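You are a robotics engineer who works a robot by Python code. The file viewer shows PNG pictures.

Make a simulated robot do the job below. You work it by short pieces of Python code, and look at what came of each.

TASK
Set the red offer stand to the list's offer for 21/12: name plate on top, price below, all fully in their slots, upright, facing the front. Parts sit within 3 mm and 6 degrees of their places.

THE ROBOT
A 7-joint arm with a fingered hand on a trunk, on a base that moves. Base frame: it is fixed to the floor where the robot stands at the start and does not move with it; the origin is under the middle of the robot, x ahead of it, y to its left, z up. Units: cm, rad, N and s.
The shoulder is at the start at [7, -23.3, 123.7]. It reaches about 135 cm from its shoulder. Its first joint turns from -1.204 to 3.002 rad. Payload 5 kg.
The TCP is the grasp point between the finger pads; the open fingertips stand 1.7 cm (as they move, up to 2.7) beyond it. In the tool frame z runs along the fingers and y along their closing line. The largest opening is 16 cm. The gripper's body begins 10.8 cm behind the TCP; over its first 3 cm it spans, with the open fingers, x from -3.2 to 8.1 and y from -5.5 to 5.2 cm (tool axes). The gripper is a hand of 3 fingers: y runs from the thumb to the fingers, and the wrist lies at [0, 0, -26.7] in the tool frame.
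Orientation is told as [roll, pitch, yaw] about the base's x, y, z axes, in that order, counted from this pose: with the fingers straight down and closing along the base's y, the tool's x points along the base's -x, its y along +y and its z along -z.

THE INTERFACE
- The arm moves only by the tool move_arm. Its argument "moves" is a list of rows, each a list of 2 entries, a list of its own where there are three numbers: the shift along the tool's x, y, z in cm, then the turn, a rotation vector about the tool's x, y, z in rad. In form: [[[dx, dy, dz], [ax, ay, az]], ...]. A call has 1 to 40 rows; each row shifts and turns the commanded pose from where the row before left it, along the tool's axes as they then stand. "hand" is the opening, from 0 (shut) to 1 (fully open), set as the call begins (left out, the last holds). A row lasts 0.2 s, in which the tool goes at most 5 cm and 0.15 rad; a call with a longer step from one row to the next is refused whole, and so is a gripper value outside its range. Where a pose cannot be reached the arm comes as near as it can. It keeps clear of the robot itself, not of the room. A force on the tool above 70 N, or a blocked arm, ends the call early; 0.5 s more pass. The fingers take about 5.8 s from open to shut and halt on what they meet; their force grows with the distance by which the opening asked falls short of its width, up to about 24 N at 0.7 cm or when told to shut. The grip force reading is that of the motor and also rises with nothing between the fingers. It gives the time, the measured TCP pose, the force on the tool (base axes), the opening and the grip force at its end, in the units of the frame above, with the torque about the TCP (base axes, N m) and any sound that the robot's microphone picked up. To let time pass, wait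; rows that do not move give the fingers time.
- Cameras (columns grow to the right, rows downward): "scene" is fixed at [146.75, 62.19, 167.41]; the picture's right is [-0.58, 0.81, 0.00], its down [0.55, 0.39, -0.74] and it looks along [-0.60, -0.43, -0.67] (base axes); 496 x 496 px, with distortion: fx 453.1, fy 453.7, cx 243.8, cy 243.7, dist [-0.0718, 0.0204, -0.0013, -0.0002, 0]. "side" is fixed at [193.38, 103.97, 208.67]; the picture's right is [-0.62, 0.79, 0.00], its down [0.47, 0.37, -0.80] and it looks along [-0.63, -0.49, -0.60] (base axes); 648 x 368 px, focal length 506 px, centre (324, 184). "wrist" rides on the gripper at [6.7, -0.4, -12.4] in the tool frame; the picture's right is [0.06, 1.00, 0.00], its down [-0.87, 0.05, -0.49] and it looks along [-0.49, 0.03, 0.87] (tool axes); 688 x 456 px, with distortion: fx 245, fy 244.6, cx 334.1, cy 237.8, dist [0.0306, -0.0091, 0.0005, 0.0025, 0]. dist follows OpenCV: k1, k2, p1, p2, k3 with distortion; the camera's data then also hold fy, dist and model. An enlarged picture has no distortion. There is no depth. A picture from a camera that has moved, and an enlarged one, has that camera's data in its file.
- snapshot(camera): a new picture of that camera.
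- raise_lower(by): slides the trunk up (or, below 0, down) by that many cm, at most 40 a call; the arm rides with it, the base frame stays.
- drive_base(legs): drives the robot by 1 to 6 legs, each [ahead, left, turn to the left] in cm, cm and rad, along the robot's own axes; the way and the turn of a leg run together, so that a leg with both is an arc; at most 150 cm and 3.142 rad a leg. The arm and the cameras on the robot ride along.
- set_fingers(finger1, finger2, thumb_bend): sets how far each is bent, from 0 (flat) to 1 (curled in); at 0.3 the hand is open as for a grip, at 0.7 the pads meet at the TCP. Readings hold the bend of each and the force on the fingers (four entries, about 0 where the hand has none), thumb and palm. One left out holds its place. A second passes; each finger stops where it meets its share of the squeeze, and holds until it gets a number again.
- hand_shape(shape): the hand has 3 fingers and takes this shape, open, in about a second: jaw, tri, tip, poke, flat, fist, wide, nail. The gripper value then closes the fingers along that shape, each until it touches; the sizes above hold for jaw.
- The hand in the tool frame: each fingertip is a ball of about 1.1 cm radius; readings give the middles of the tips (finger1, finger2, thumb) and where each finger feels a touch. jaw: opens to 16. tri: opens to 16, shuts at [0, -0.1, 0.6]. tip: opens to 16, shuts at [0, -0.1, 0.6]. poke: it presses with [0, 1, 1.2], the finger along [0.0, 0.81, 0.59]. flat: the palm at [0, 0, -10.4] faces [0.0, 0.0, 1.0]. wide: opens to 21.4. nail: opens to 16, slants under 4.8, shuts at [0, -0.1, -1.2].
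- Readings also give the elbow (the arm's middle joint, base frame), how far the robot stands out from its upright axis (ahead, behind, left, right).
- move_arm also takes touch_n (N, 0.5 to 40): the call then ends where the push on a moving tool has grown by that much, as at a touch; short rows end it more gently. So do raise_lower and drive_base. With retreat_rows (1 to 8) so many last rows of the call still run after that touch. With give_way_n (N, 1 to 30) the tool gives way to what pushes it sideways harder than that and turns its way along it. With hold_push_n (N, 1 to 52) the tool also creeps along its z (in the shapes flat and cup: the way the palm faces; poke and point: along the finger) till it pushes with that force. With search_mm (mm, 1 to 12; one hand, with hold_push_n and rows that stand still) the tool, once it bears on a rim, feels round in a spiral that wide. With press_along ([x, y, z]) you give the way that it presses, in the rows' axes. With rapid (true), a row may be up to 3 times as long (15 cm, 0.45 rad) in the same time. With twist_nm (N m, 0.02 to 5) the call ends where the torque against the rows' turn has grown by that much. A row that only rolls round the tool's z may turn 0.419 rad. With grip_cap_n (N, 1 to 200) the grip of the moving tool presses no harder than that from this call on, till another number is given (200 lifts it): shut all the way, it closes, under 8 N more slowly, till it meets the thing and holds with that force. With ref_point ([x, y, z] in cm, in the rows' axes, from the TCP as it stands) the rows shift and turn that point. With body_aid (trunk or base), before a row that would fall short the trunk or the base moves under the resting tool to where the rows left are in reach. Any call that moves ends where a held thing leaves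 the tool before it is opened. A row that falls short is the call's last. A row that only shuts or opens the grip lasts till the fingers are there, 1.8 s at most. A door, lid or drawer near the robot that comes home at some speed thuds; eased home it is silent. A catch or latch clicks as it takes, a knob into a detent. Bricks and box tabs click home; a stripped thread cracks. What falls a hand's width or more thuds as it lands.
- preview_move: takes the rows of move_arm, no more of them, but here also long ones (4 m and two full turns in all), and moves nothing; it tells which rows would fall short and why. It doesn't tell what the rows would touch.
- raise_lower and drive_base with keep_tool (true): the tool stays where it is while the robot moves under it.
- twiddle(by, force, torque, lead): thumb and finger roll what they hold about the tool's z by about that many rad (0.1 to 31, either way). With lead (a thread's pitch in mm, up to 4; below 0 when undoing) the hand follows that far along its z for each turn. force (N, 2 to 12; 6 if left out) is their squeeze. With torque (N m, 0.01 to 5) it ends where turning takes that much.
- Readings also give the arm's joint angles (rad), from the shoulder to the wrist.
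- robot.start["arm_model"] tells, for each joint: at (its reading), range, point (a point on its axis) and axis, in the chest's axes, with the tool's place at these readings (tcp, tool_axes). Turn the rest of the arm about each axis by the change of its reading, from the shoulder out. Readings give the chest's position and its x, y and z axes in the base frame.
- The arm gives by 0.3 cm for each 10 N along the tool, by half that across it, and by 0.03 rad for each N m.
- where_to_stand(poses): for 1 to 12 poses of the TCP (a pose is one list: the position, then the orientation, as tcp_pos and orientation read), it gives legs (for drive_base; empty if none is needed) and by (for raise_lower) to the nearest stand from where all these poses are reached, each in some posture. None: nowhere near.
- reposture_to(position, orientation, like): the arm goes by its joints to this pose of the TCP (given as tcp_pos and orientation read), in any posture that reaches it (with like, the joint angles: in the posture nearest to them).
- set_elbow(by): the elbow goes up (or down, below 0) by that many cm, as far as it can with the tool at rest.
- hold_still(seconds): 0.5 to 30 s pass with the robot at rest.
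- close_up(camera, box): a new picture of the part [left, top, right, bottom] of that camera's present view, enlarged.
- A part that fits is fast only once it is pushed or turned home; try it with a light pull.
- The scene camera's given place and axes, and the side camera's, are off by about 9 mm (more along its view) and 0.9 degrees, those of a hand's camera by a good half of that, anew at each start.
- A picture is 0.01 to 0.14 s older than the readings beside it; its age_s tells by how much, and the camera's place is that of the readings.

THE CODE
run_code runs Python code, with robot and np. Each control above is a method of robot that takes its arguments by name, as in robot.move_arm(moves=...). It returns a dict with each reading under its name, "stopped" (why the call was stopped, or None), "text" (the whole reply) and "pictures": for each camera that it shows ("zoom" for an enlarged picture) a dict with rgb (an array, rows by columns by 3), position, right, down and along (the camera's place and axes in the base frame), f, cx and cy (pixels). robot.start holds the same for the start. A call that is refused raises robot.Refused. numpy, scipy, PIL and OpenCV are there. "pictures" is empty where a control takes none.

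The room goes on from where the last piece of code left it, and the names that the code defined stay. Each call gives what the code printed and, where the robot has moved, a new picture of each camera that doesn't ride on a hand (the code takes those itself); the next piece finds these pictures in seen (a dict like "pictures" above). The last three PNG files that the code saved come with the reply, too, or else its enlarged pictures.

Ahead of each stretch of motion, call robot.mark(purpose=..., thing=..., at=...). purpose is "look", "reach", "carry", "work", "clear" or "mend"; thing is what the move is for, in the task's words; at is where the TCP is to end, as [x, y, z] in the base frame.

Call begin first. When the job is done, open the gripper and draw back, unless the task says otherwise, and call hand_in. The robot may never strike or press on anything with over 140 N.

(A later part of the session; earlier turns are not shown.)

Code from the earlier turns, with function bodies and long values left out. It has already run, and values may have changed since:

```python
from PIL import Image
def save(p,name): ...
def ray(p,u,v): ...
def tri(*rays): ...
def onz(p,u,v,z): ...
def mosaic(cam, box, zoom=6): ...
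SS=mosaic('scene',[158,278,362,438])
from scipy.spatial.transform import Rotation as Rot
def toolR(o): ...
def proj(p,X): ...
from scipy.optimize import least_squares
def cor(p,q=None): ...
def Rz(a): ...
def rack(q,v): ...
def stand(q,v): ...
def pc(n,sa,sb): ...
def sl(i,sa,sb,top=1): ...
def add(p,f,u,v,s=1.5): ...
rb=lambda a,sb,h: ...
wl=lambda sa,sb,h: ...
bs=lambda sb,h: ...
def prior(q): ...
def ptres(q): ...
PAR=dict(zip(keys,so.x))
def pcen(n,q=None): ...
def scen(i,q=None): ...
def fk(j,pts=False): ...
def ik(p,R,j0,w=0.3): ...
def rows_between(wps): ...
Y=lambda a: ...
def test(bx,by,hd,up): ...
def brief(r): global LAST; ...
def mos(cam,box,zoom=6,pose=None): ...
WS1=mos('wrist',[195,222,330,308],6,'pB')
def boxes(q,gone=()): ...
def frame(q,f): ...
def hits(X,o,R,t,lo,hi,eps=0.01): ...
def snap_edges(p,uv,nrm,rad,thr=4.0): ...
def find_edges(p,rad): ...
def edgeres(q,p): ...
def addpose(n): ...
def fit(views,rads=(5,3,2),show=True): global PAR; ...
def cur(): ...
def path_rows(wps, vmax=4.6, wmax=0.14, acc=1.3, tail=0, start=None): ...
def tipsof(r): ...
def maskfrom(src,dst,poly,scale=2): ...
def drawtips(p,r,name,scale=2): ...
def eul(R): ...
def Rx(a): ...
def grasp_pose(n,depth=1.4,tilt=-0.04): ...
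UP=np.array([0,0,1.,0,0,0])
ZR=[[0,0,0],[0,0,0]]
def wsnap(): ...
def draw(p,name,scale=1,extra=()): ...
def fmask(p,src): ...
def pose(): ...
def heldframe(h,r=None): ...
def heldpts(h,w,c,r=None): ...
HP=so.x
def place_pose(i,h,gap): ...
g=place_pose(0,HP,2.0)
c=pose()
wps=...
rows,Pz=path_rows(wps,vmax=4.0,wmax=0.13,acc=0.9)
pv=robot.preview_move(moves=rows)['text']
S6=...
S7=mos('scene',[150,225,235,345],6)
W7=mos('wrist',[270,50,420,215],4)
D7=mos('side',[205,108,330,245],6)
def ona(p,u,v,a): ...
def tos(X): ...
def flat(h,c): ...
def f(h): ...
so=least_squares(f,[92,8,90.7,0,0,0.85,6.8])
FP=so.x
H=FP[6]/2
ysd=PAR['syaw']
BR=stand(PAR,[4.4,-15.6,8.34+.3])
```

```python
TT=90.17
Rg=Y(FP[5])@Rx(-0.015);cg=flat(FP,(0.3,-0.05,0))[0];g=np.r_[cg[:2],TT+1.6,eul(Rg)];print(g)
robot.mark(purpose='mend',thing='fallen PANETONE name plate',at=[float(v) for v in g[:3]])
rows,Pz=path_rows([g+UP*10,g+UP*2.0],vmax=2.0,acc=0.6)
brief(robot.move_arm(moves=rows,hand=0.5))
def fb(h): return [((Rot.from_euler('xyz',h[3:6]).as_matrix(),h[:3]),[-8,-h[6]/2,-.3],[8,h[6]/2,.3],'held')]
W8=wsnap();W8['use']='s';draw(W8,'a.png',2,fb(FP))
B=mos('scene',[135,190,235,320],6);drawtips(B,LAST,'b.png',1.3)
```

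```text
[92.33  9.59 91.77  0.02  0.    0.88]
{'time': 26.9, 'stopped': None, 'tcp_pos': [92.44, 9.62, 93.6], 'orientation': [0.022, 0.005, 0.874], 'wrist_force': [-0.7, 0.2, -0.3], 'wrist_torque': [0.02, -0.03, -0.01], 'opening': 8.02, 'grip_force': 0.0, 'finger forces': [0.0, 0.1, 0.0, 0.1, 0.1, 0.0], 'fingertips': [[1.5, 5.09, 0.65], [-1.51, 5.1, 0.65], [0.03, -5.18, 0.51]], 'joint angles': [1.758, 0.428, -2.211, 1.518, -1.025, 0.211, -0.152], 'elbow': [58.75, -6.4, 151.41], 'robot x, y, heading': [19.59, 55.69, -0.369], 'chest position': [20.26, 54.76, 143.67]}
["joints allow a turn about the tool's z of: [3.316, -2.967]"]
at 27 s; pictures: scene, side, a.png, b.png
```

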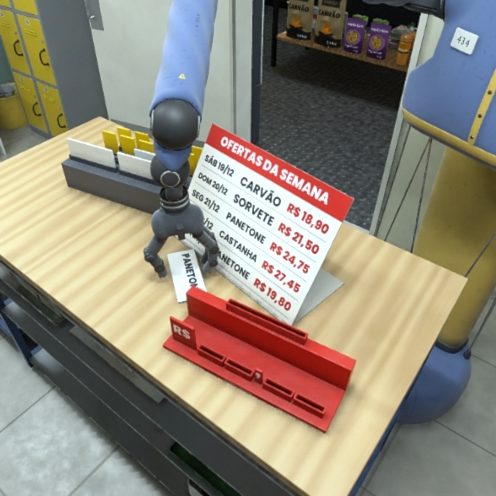

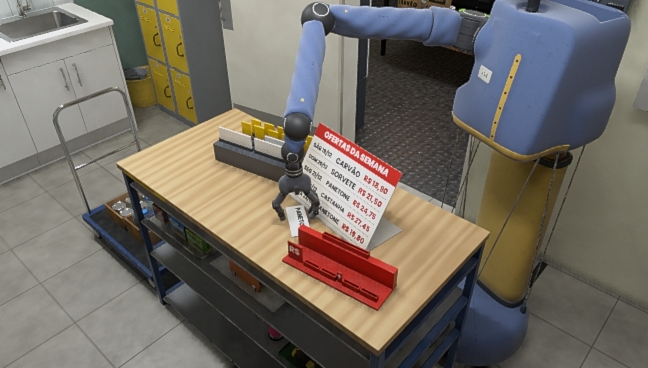

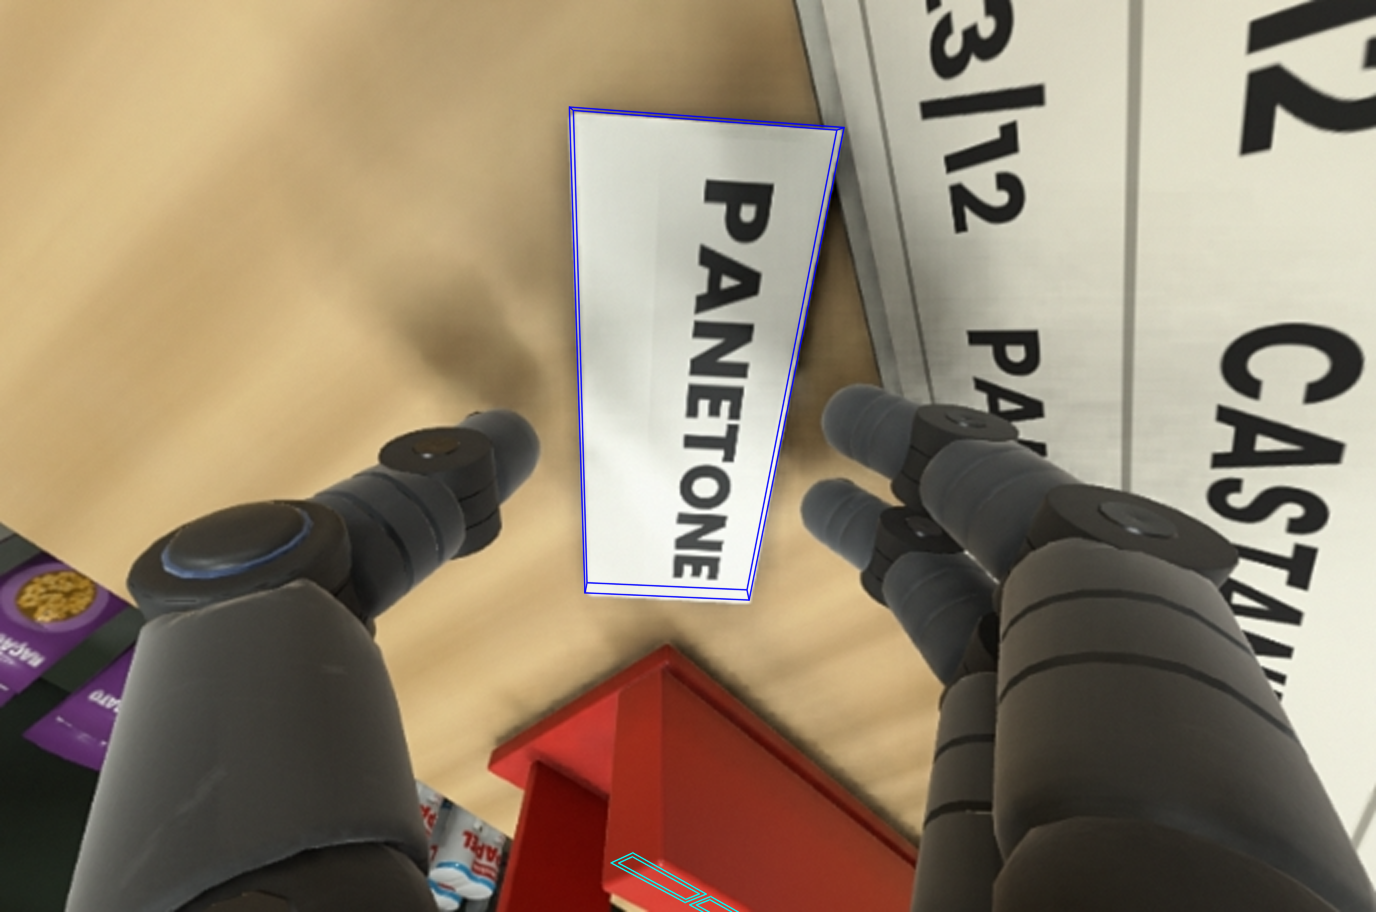

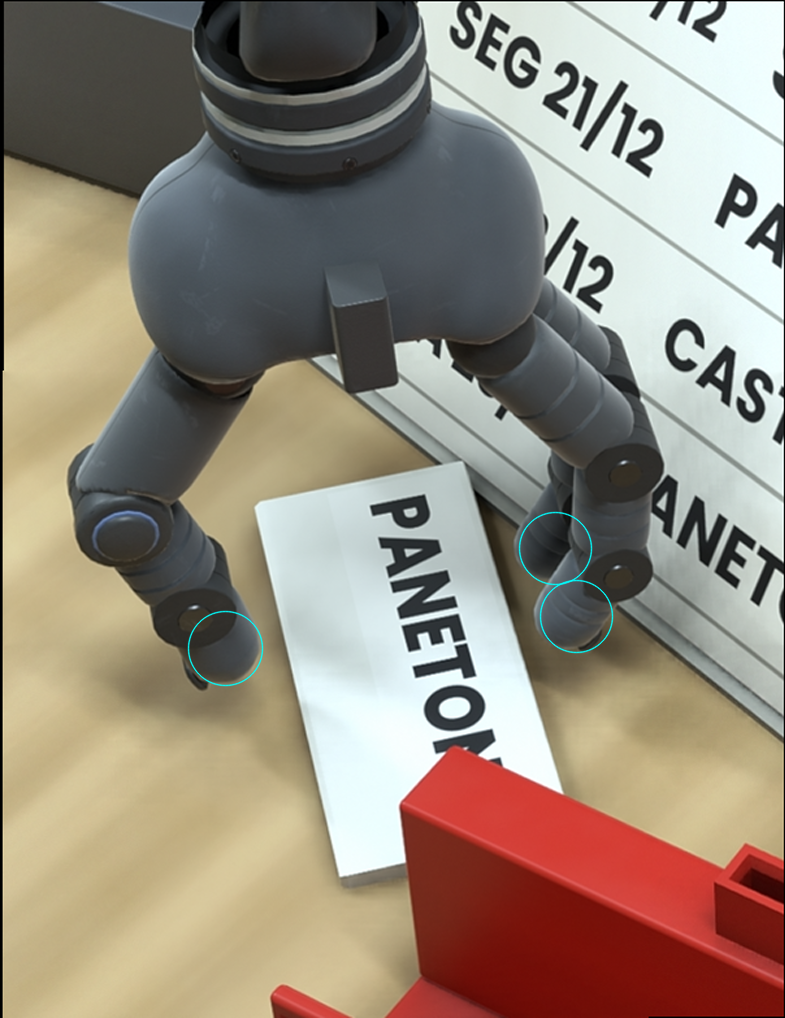

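```python
def wrow(d,n=1,rot=(0,0,0)):
    Rt=toolR(LAST['orientation']);return [[[float(v) for v in Rt.T@np.array(d,float)/n],[float(v) for v in Rt.T@np.array(rot,float)/n]]]*n
brief(robot.move_arm(moves=wrow([0,0,-1.2],3)+wrow([0,0,-1.2],10),touch_n=3))
W8=wsnap();W8['use']='s';draw(W8,'a.png',2,fb(FP))
B=mos('scene',[135,220,235,320],6);drawtips(B,LAST,'b.png',1.5)
```

```text
{'time': 29.6, 'stopped': "stopped in row 11: the force on the tool changed by as much as was asked; the commanded pose now lies on the row's line, as far along as the tool got", 'tcp_pos': [92.26, 9.63, 91.79], 'orientation': [0.02, 0.005, 0.874], 'wrist_force': [-0.4, -0.5, 0.6], 'wrist_torque': [-0.01, 0.0, 0.01], 'opening': 8.02, 'grip_force': 0.0, 'finger forces': [0.0, 0.1, 0.0, 0.0, 0.4, 0.0], 'fingertips': [[1.5, 5.09, 0.65], [-1.51, 5.1, 0.65], [0.03, -5.18, 0.51]], 'joint angles': [1.735, 0.422, -2.211, 1.504, -1.012, 0.197, -0.155], 'elbow': [58.96, -6.51, 150.16], 'robot x, y, heading': [19.59, 55.69, -0.369], 'chest position': [20.25, 54.77, 143.67]}
['touch: [-, -, [-0.38, -5.81, 1.89]]', "joints allow a turn about the tool's z of: [3.316, -2.967]", "stopped in row 11: the force on the tool changed by as much as was asked; the commanded pose now lies on the row's line, as far along as the tool got"]
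at 30 s; pictures: scene, side, a.png, b.png
```

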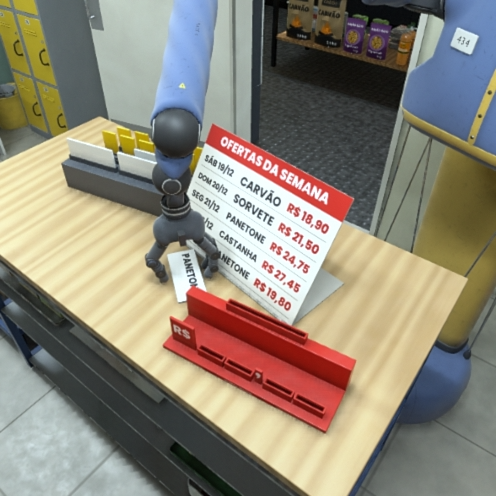

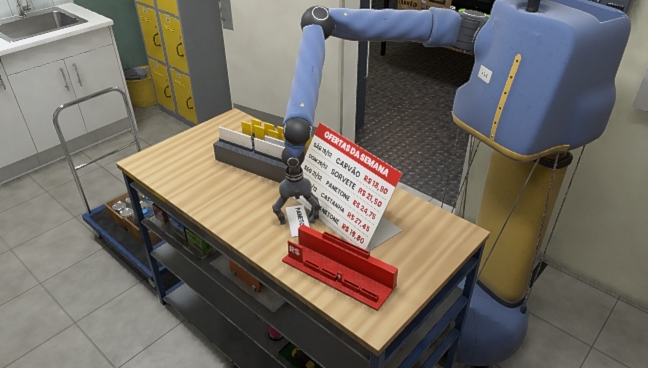

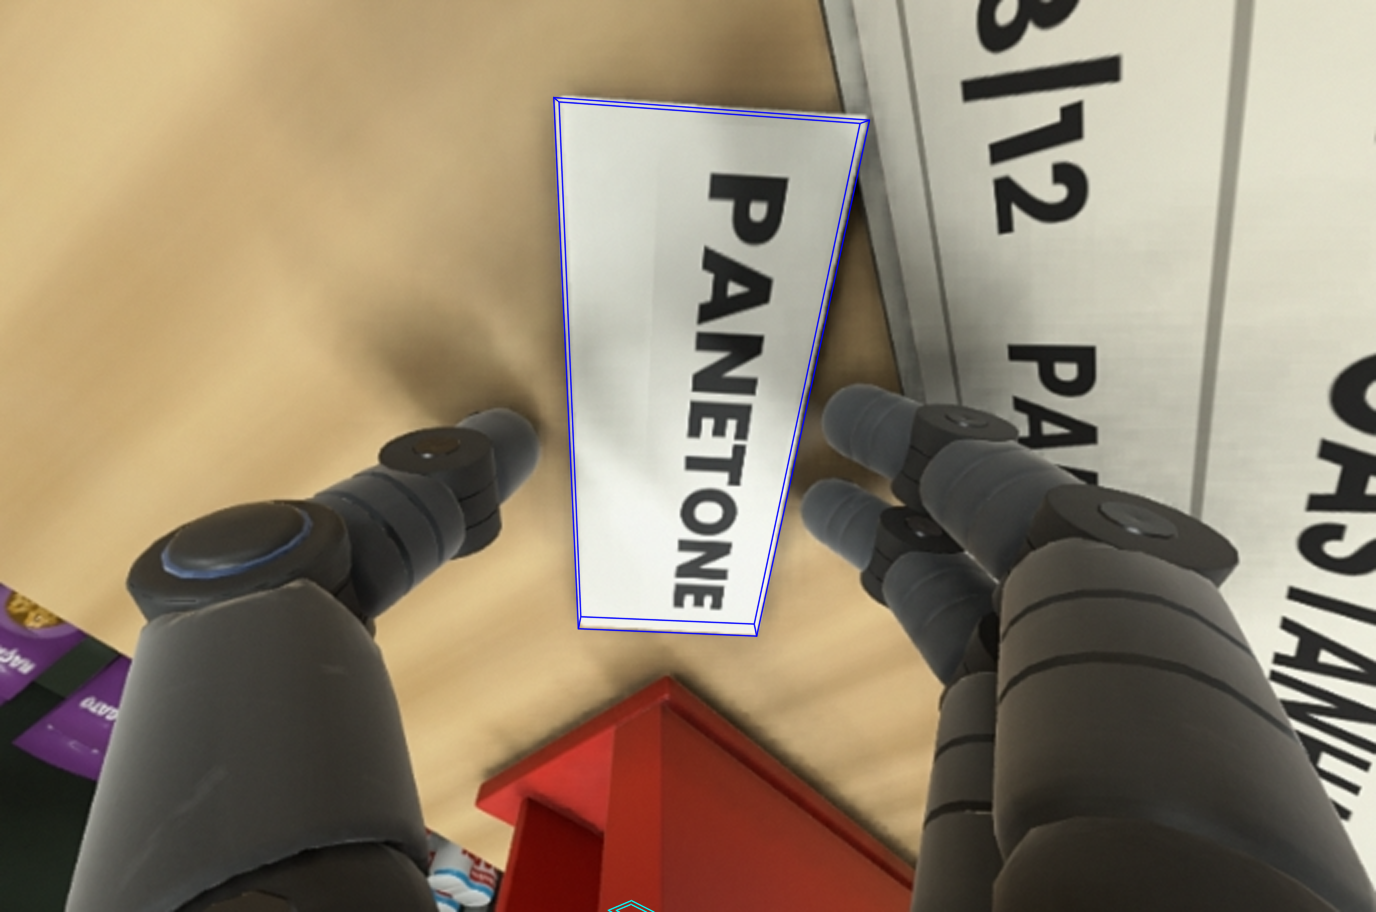

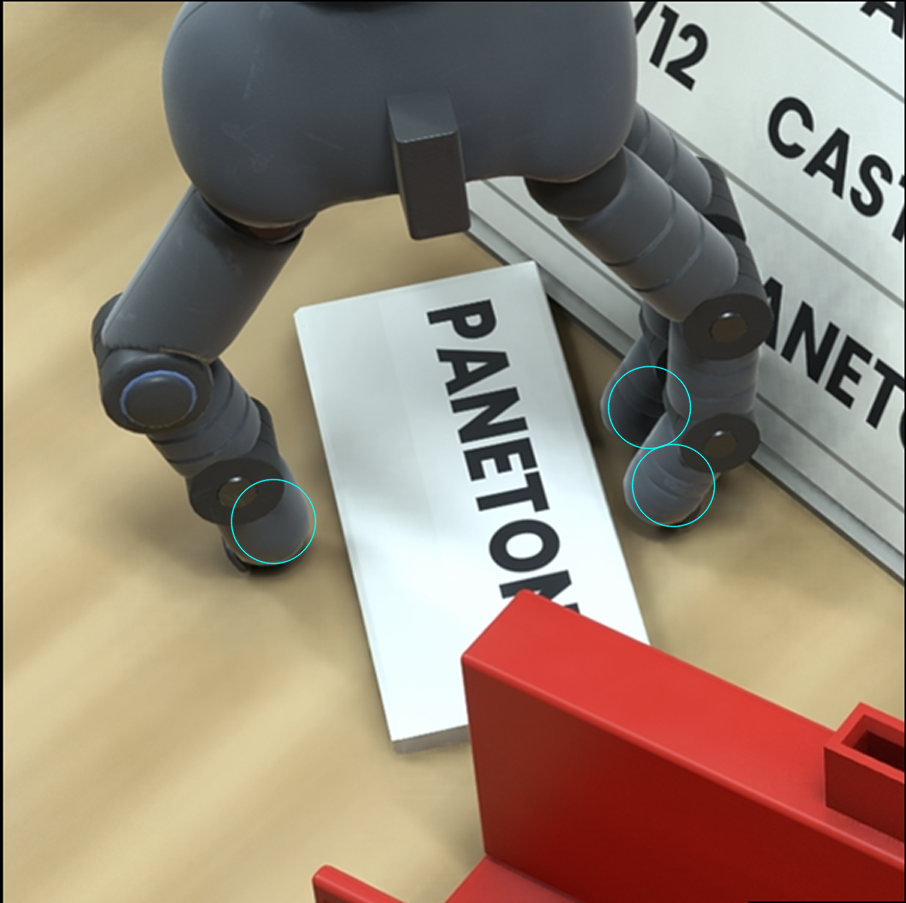

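```python
brief(robot.move_arm(moves=[ZR]*3,hold_push_n=3))
brief(robot.move_arm(moves=[ZR]*8,hand=0.3,grip_cap_n=6,hold_push_n=3))
W8=wsnap();W8['use']='s';draw(W8,'a.png',2,fb(FP))
B=mos('scene',[135,220,235,320],6);drawtips(B,LAST,'b.png',1.5)
```

```text
{'time': 30.5, 'stopped': None, 'tcp_pos': [92.23, 9.64, 91.74], 'orientation': [0.011, 0.001, 0.876], 'wrist_force': [0.2, -0.7, 3.2], 'wrist_torque': [0.0, -0.06, 0.01], 'opening': 8.01, 'grip_force': 0.1, 'finger forces': [0.9, 1.4, 0.0, 0.0, 1.3, 0.0], 'fingertips': [[1.5, 5.09, 0.65], [-1.51, 5.1, 0.65], [0.03, -5.18, 0.51]], 'joint angles': [1.733, 0.424, -2.211, 1.508, -1.011, 0.188, -0.154], 'elbow': [58.94, -6.7, 149.82], 'robot x, y, heading': [19.59, 55.69, -0.369], 'chest position': [20.21, 54.81, 143.68]}
['mean force: [-0.29, 0.18, 2.33]', 'touch: [[1.39, 5.21, 1.91], [-1.58, 5.17, 1.88], [-0.15, -5.79, 1.86]]', "joints allow a turn about the tool's z of: [3.316, -2.967]"]
{'time': 32.9, 'stopped': None, 'tcp_pos': [92.45, 9.57, 92.01], 'orientation': [0.014, 0.001, 0.875], 'wrist_force': [0.7, -0.7, 2.8], 'wrist_torque': [-0.04, -0.03, 0.0], 'opening': 5.74, 'grip_force': 5.2, 'finger forces': [1.5, 1.4, 0.0, 0.0, 3.2, 0.0], 'fingertips': [[1.58, 3.96, 0.61], [-1.48, 3.76, 0.61], [-0.05, -3.98, 0.43]], 'joint angles': [1.735, 0.426, -2.21, 1.51, -1.012, 0.19, -0.155], 'elbow': [59.32, -6.37, 149.99], 'robot x, y, heading': [19.59, 55.69, -0.369], 'chest position': [20.22, 54.79, 143.67]}
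['mean force: [-0.06, 0.36, 3.17]', 'touch: [[1.45, 3.1, 1.21], [-1.53, 3.1, 1.21], [-0.02, -3.51, 1.29]]', "joints allow a turn about the tool's z of: [3.316, -2.967]"]
at 33 s; pictures: scene, side, a.png, b.png
```

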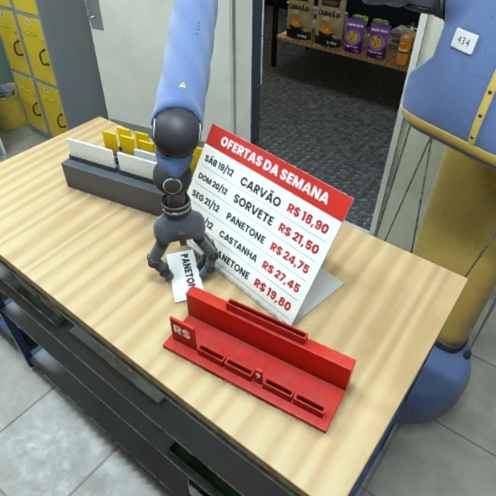

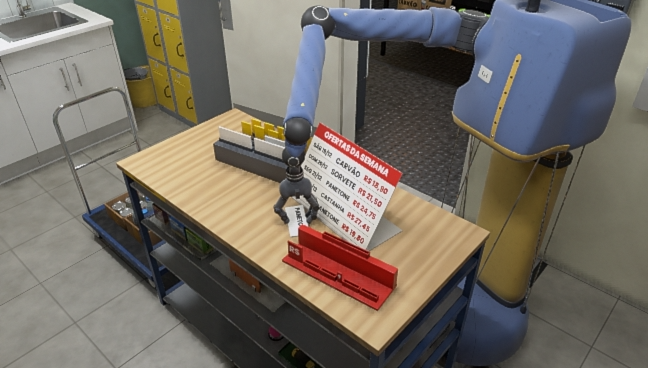

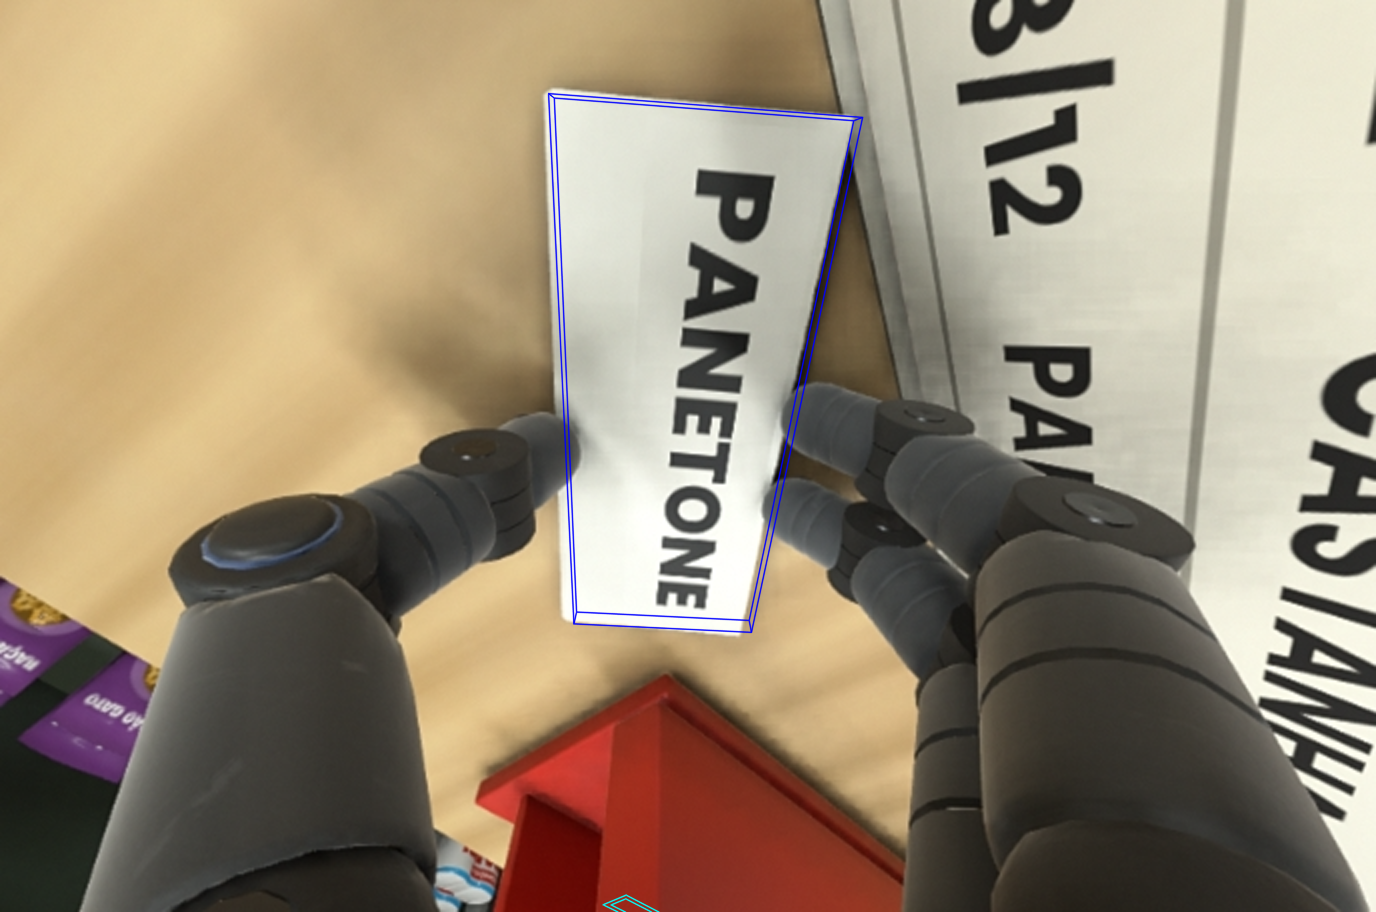

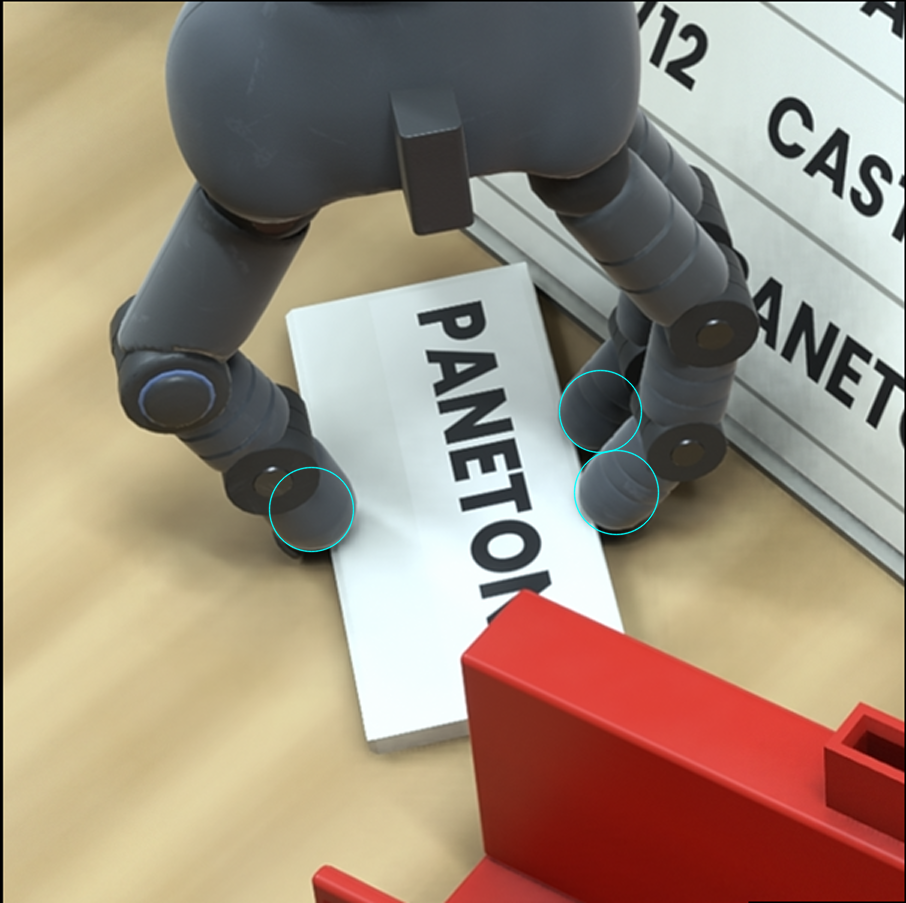

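```python
c=pose();g=np.r_[102,6,c[2],c[3],c[4],PAR['syaw']+np.pi]
robot.mark(purpose='mend',thing='fallen PANETONE name plate',at=[float(v) for v in g[:3]])
m=np.r_[97.5,6.8,c[2],c[3],c[4],1.75]
rows,Pz=path_rows([m],vmax=1.0,wmax=0.1,acc=0.4);print(len(rows))
brief(robot.move_arm(moves=rows,hold_push_n=3))
W8=wsnap();W8['use']='s';draw(W8,'a.png',2)
```

```text
11
{'time': 35.6, 'stopped': None, 'tcp_pos': [97.43, 6.77, 92.23], 'orientation': [0.013, -0.004, 1.747], 'wrist_force': [-0.9, 0.8, 2.9], 'wrist_torque': [-0.02, 0.0, -0.02], 'opening': 4.85, 'grip_force': 1.3, 'finger forces': [1.8, 0.1, 0.0, 0.1, 2.0, 0.0], 'fingertips': [[1.6, 3.53, 0.57], [-1.46, 3.28, 0.52], [0.07, -3.5, 0.39]], 'joint angles': [1.784, 0.318, -2.374, 1.358, -0.892, 0.346, -1.038], 'elbow': [62.42, -1.83, 152.34], 'robot x, y, heading': [19.59, 55.69, -0.369], 'chest position': [20.26, 54.81, 143.67]}
['touch: [[1.64, 3.33, 1.74], -, [-0.19, -3.59, 1.57]]', "joints allow a turn about the tool's z of: [4.363, -1.92]"]
at 36 s; pictures: scene, side, a.png
```

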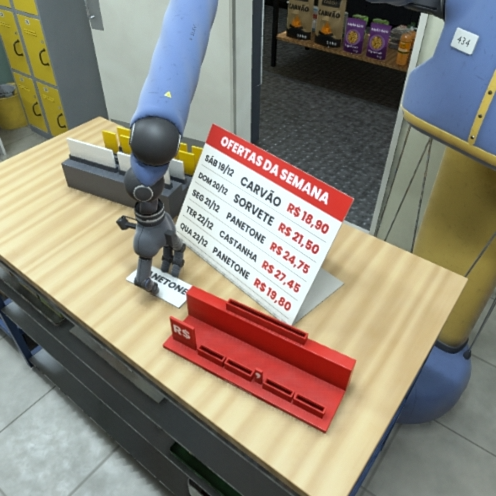

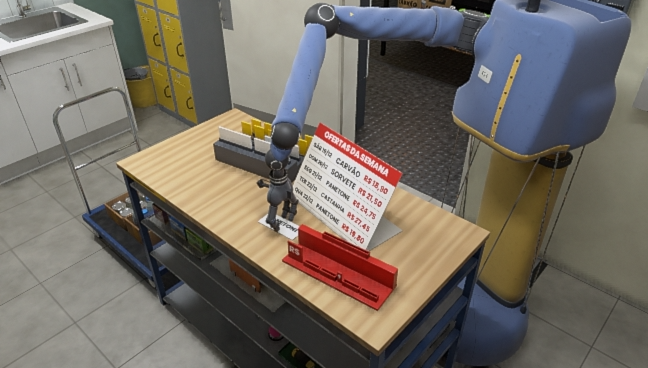

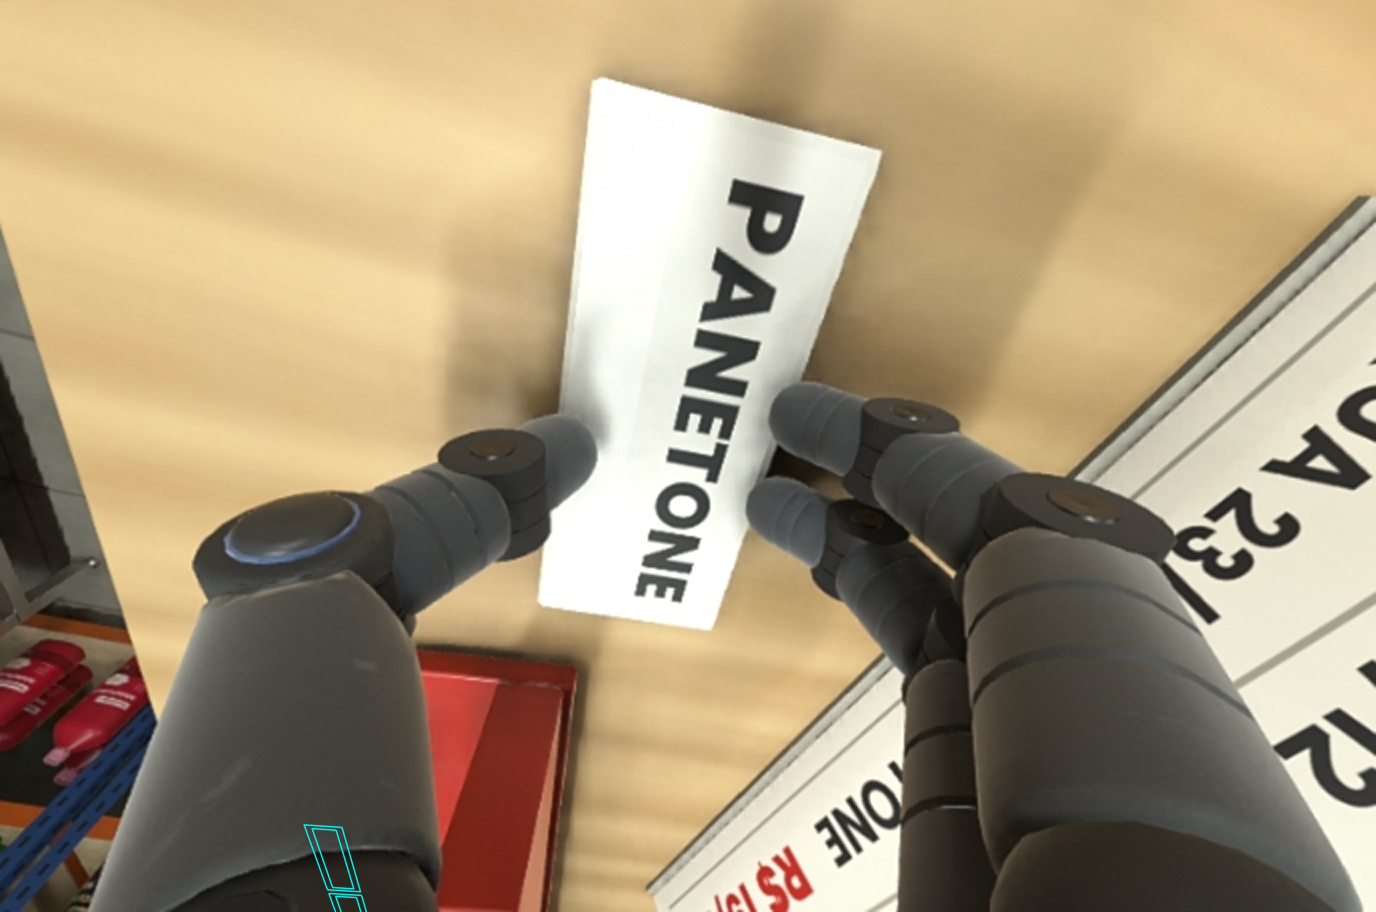

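```python
c=pose();g=np.r_[102,6,c[2],c[3],c[4],PAR['syaw']+np.pi+0.13]
rows,Pz=path_rows([g],vmax=1.0,wmax=0.1,acc=0.4);print(len(rows))
brief(robot.move_arm(moves=rows,hold_push_n=4))
W8=wsnap();W8['use']='s';draw(W8,'a.png',2)
```

```text
18
{'time': 39.7, 'stopped': None, 'tcp_pos': [102.11, 6.07, 92.27], 'orientation': [0.015, -0.002, -2.936], 'wrist_force': [-0.4, 0.4, 4.3], 'wrist_torque': [0.14, 0.01, -0.05], 'opening': 4.77, 'grip_force': 3.8, 'finger forces': [3.8, 0.0, 0.0, 0.1, 6.7, 0.0], 'fingertips': [[1.48, 3.63, 0.69], [-1.49, 3.07, 0.56], [0.04, -3.54, 0.49]], 'joint angles': [1.824, 0.182, -2.576, 1.25, -0.703, 0.489, -2.546], 'elbow': [66.2, 4.1, 154.4], 'robot x, y, heading': [19.59, 55.69, -0.369], 'chest position': [20.11, 54.94, 143.52]}
['touch: [[2.03, 3.52, 1.81], -, [-0.34, -3.82, 1.72]]', "joints allow a turn about the tool's z of: [5.934, -0.349]"]
at 40 s; pictures: scene, side, a.png
```

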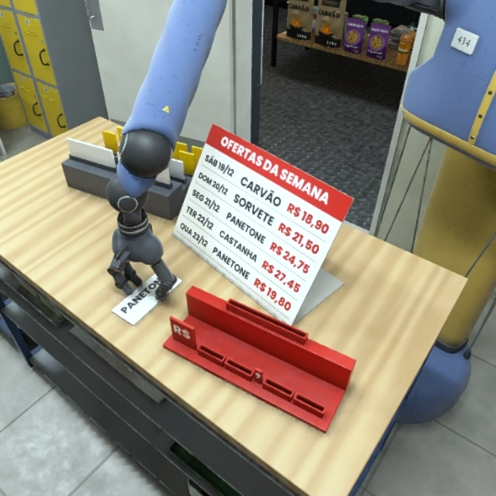

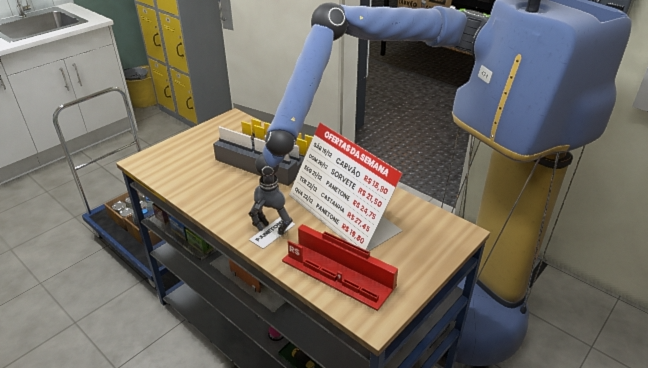

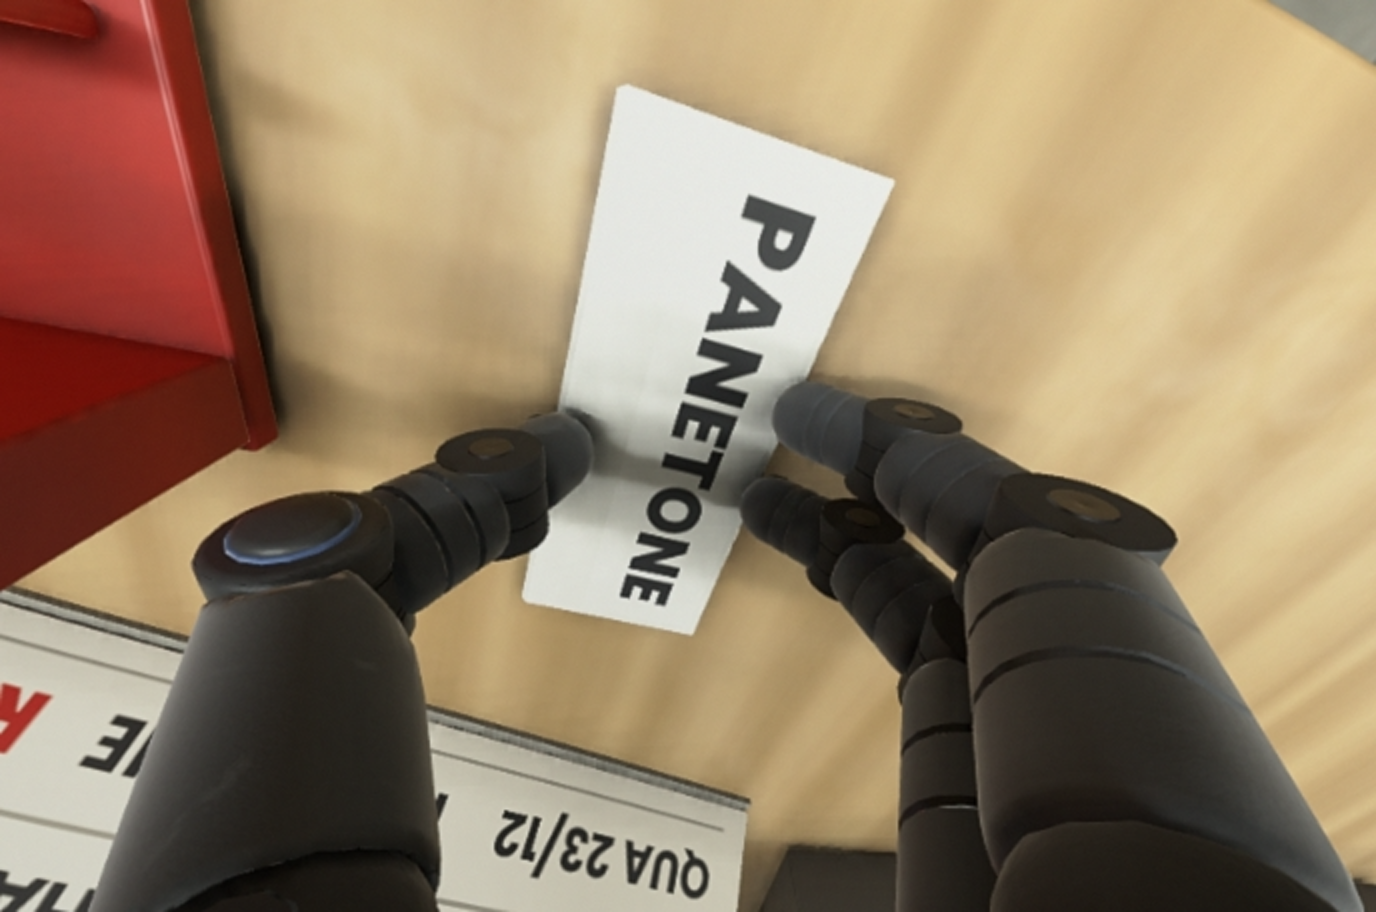

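```python
_pr=path_rows
def path_rows(wps,**k):
    s=np.r_[LAST['tcp_pos'],LAST['orientation']] if k.get('start') is None else np.array(k['start'],float)
    s[5]+=2*np.pi*np.round((wps[0][5]-s[5])/(2*np.pi));k['start']=s
    return _pr(wps,**k)
def fitflat(obs,h0,fix=True):
    def f(h):
        hh=np.r_[h,6.8]
        return np.concatenate([proj(cor(p),flat(hh,c))[0]-[u,v] for p,c,u,v in obs]+[h[3:5]*(1000 if fix else 1)])
    so=least_squares(f,h0[:6]);print(np.round(so.x,3).tolist(),so.fun);return np.r_[so.x,6.8]
FP=fitflat([(W8,(-8,3.4,.3),895/2,180/2),(W8,(8,3.4,.3),693/2,634/2),(W8,(-8,-3.4,.3),619/2,82/2),(W8,(8,-3.4,.3),521/2,602/2)],[102,6,90.3,0,0,3.12])
c=pose();c[5]+=2*np.pi
g=np.r_[FP[:2],93.6,0,0,FP[5]-np.pi/2]
robot.mark(purpose='mend',thing='fallen PANETONE name plate',at=[float(g[0]),float(g[1]),91.6])
rows,Pz=path_rows([c+UP*1.5,np.r_[(c[:2]+g[:2])/2,94.5,0,0,c[5]-0.3],g],vmax=1.5,wmax=0.11,acc=0.4);print(len(rows))
brief(robot.move_arm(moves=rows,hand=1.0))
W8=wsnap();W8['use']='s';draw(W8,'a.png',2,fb(FP))
```

```text
[102.209, 6.311, 90.451, -0.0, -0.0, 3.133] [ 0.42  0.47  0.23  0.22 -0.59 -0.13  0.14 -0.73 -0.04 -0.08]
21
{'time': 44.3, 'stopped': None, 'tcp_pos': [102.1, 6.37, 93.39], 'orientation': [0.002, -0.001, 1.562], 'wrist_force': [-0.5, 0.0, -0.3], 'wrist_torque': [0.02, -0.03, 0.02], 'opening': 15.93, 'grip_force': 0.0, 'finger forces': [0.1, 0.0, 0.0, 0.0, 0.1, 0.0], 'fingertips': [[1.47, 9.15, 0.63], [-1.49, 9.06, 0.62], [-0.01, -9.1, 0.46]], 'joint angles': [1.597, 0.354, -1.97, 1.145, -1.223, 0.175, -1.112], 'elbow': [62.3, -3.11, 143.55], 'robot x, y, heading': [19.59, 55.69, -0.369], 'chest position': [20.36, 54.77, 143.47]}
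["joints allow a turn about the tool's z of: [4.189, -2.094]"]
at 44 s; pictures: scene, side, a.png
```

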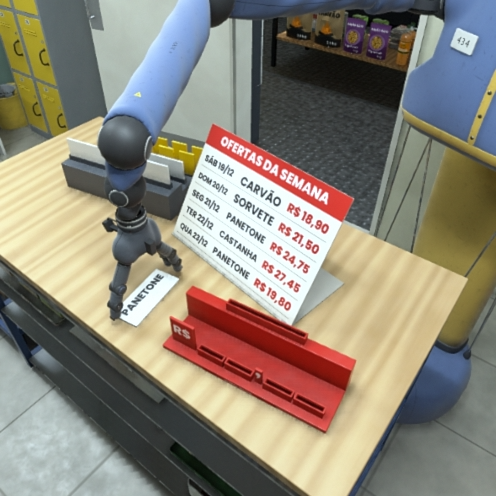

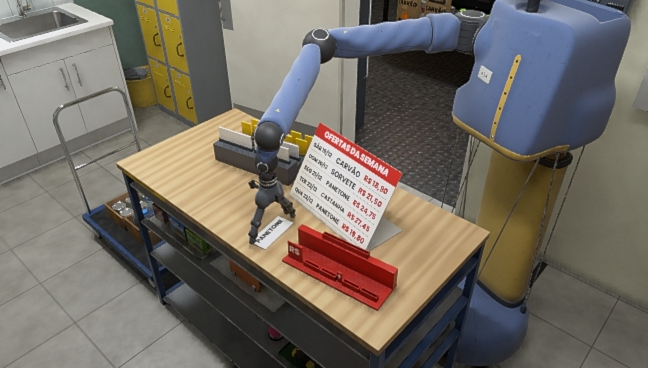

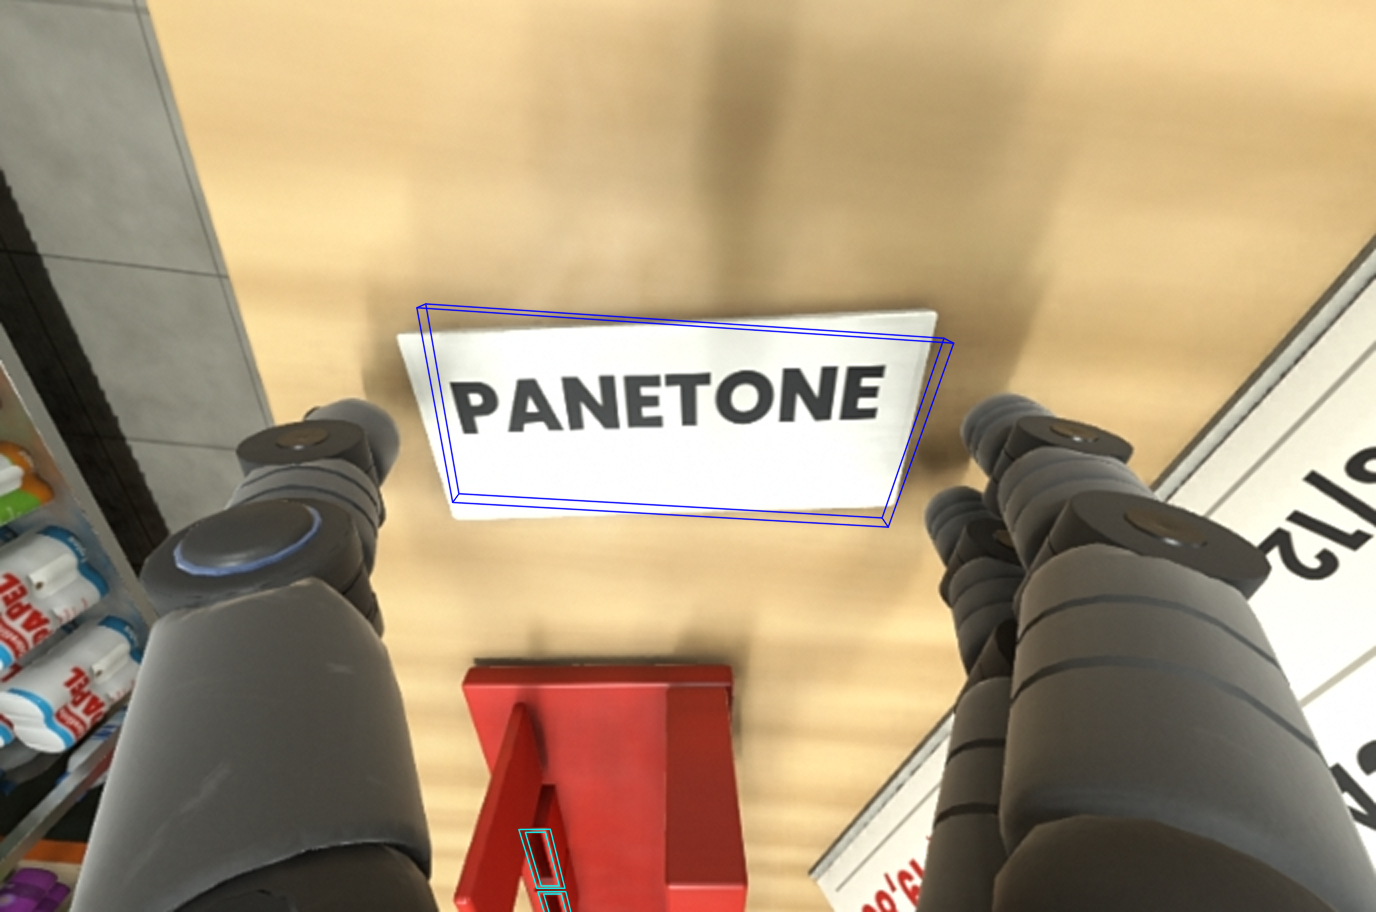

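```python
FP=fitflat([(W8,(-8,3.4,.3),397/2,334/2),(W8,(8,3.4,.3),937/2,311/2),(W8,(-8,-3.4,.3),454/2,520/2),(W8,(8,-3.4,.3),894/2,506/2)],FP)
addpose('pE');WS8=mos('wrist',[220,320,385,456],4,'pE');WS8['use']='s'
brief(robot.hand_shape(shape='wide'))
Rg=Y(FP[5]-np.pi/2)@Rx(-0.006)
g=np.r_[FP[:2],92.4,eul(Rg)]
rows,Pz=path_rows([g],vmax=0.7,wmax=0.03,acc=0.3,tail=1);print(len(rows))
brief(robot.move_arm(moves=rows,hand=17.2/21.4))
W8=wsnap();W8['use']='s';draw(W8,'a.png',2,fb(FP))
```

```text
[102.594, 6.261, 90.508, -0.0, 0.0, 3.239] [-0.25 -0.06  0.21 -0.08  0.45  0.06 -0.4   0.12 -0.02  0.  ]
{'time': 45.2, 'stopped': None, 'tcp_pos': [102.16, 6.26, 93.42], 'orientation': [0.002, -0.001, 1.564], 'wrist_force': [-0.1, 0.1, -0.1], 'wrist_torque': [0.02, -0.01, 0.02], 'opening': 21.05, 'grip_force': 0.0, 'finger forces': [0.0, 0.0, 0.0, 0.0, 0.0, 0.1], 'fingertips': [[1.5, 11.83, -1.13], [-1.51, 11.71, -1.09], [0.05, -12.02, -1.52]], 'joint angles': [1.599, 0.354, -1.97, 1.145, -1.222, 0.176, -1.114], 'elbow': [62.12, -3.26, 143.65], 'robot x, y, heading': [19.59, 55.69, -0.369], 'chest position': [20.37, 54.79, 143.47]}
[]
6
{'time': 47.4, 'stopped': None, 'tcp_pos': [102.57, 6.28, 92.3], 'orientation': [0.008, 0.003, 1.666], 'wrist_force': [-0.4, 0.0, 0.3], 'wrist_torque': [-0.01, -0.01, 0.03], 'opening': 17.05, 'grip_force': 0.1, 'finger forces': [0.0, 0.0, 0.0, 0.0, 0.1, 0.0], 'fingertips': [[1.6, 9.68, 0.3], [-1.5, 9.74, 0.25], [-0.06, -9.8, 0.19]], 'joint angles': [1.592, 0.335, -1.997, 1.115, -1.206, 0.194, -1.222], 'elbow': [62.95, -2.31, 143.11], 'robot x, y, heading': [19.59, 55.69, -0.369], 'chest position': [20.38, 54.79, 143.47]}
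["joints allow a turn about the tool's z of: [4.363, -2.094]"]
at 47 s; pictures: scene, side, a.png
```

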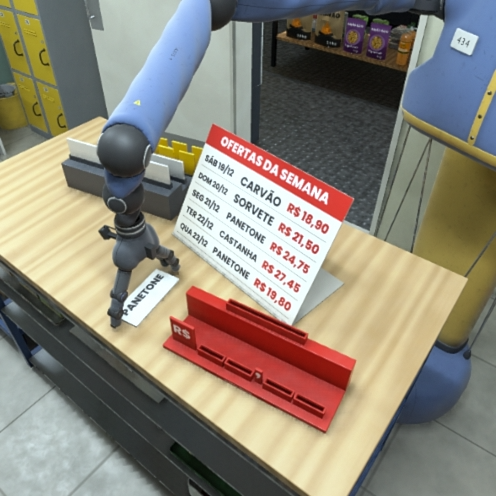

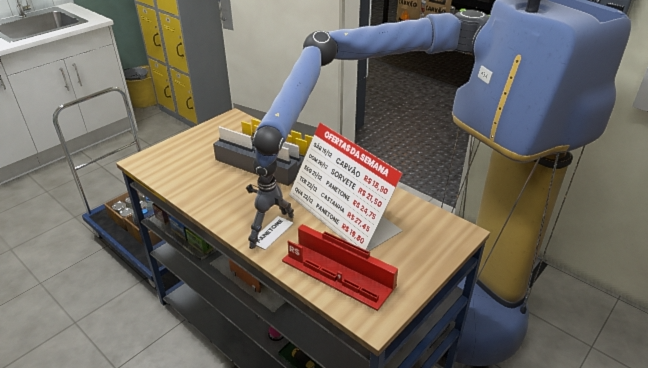

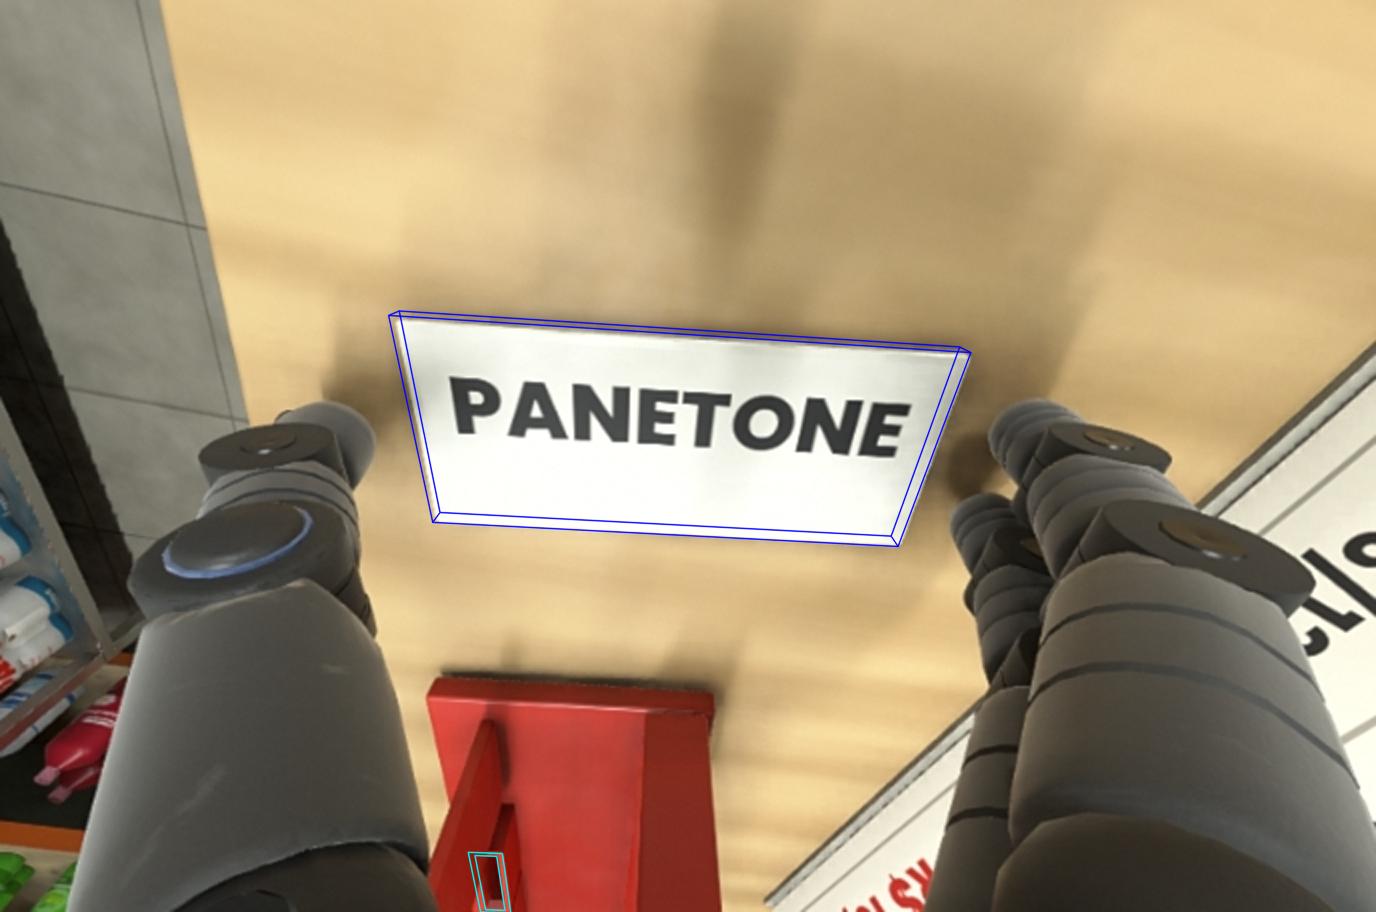

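```python
brief(robot.move_arm(moves=wrow([0,0,-1.3],11),touch_n=3,hand=16.4/21.4))
```

```text
{'time': 49.8, 'stopped': "stopped in row 9: the force on the tool changed by as much as was asked; the commanded pose now lies on the row's line, as far along as the tool got", 'tcp_pos': [102.45, 6.32, 91.5], 'orientation': [0.006, 0.003, 1.667], 'wrist_force': [0.7, -0.7, 1.5], 'wrist_torque': [0.0, -0.12, -0.02], 'opening': 16.46, 'grip_force': 0.0, 'finger forces': [0.1, 0.2, 0.0, 0.0, 1.4, 0.0], 'fingertips': [[1.49, 9.17, 0.58], [-1.48, 9.32, 0.43], [0.06, -9.38, 0.3]], 'joint angles': [1.583, 0.333, -1.997, 1.112, -1.197, 0.187, -1.222], 'elbow': [62.95, -2.39, 142.77], 'robot x, y, heading': [19.59, 55.69, -0.369], 'chest position': [20.37, 54.8, 143.47]}
['touch: [-, [-1.51, 9.36, 1.5], [0.03, -9.46, 1.32]]', "joints allow a turn about the tool's z of: [4.363, -2.094]", "stopped in row 9: the force on the tool changed by as much as was asked; the commanded pose now lies on the row's line, as far along as the tool got"]
at 50 s; pictures: scene, side
```

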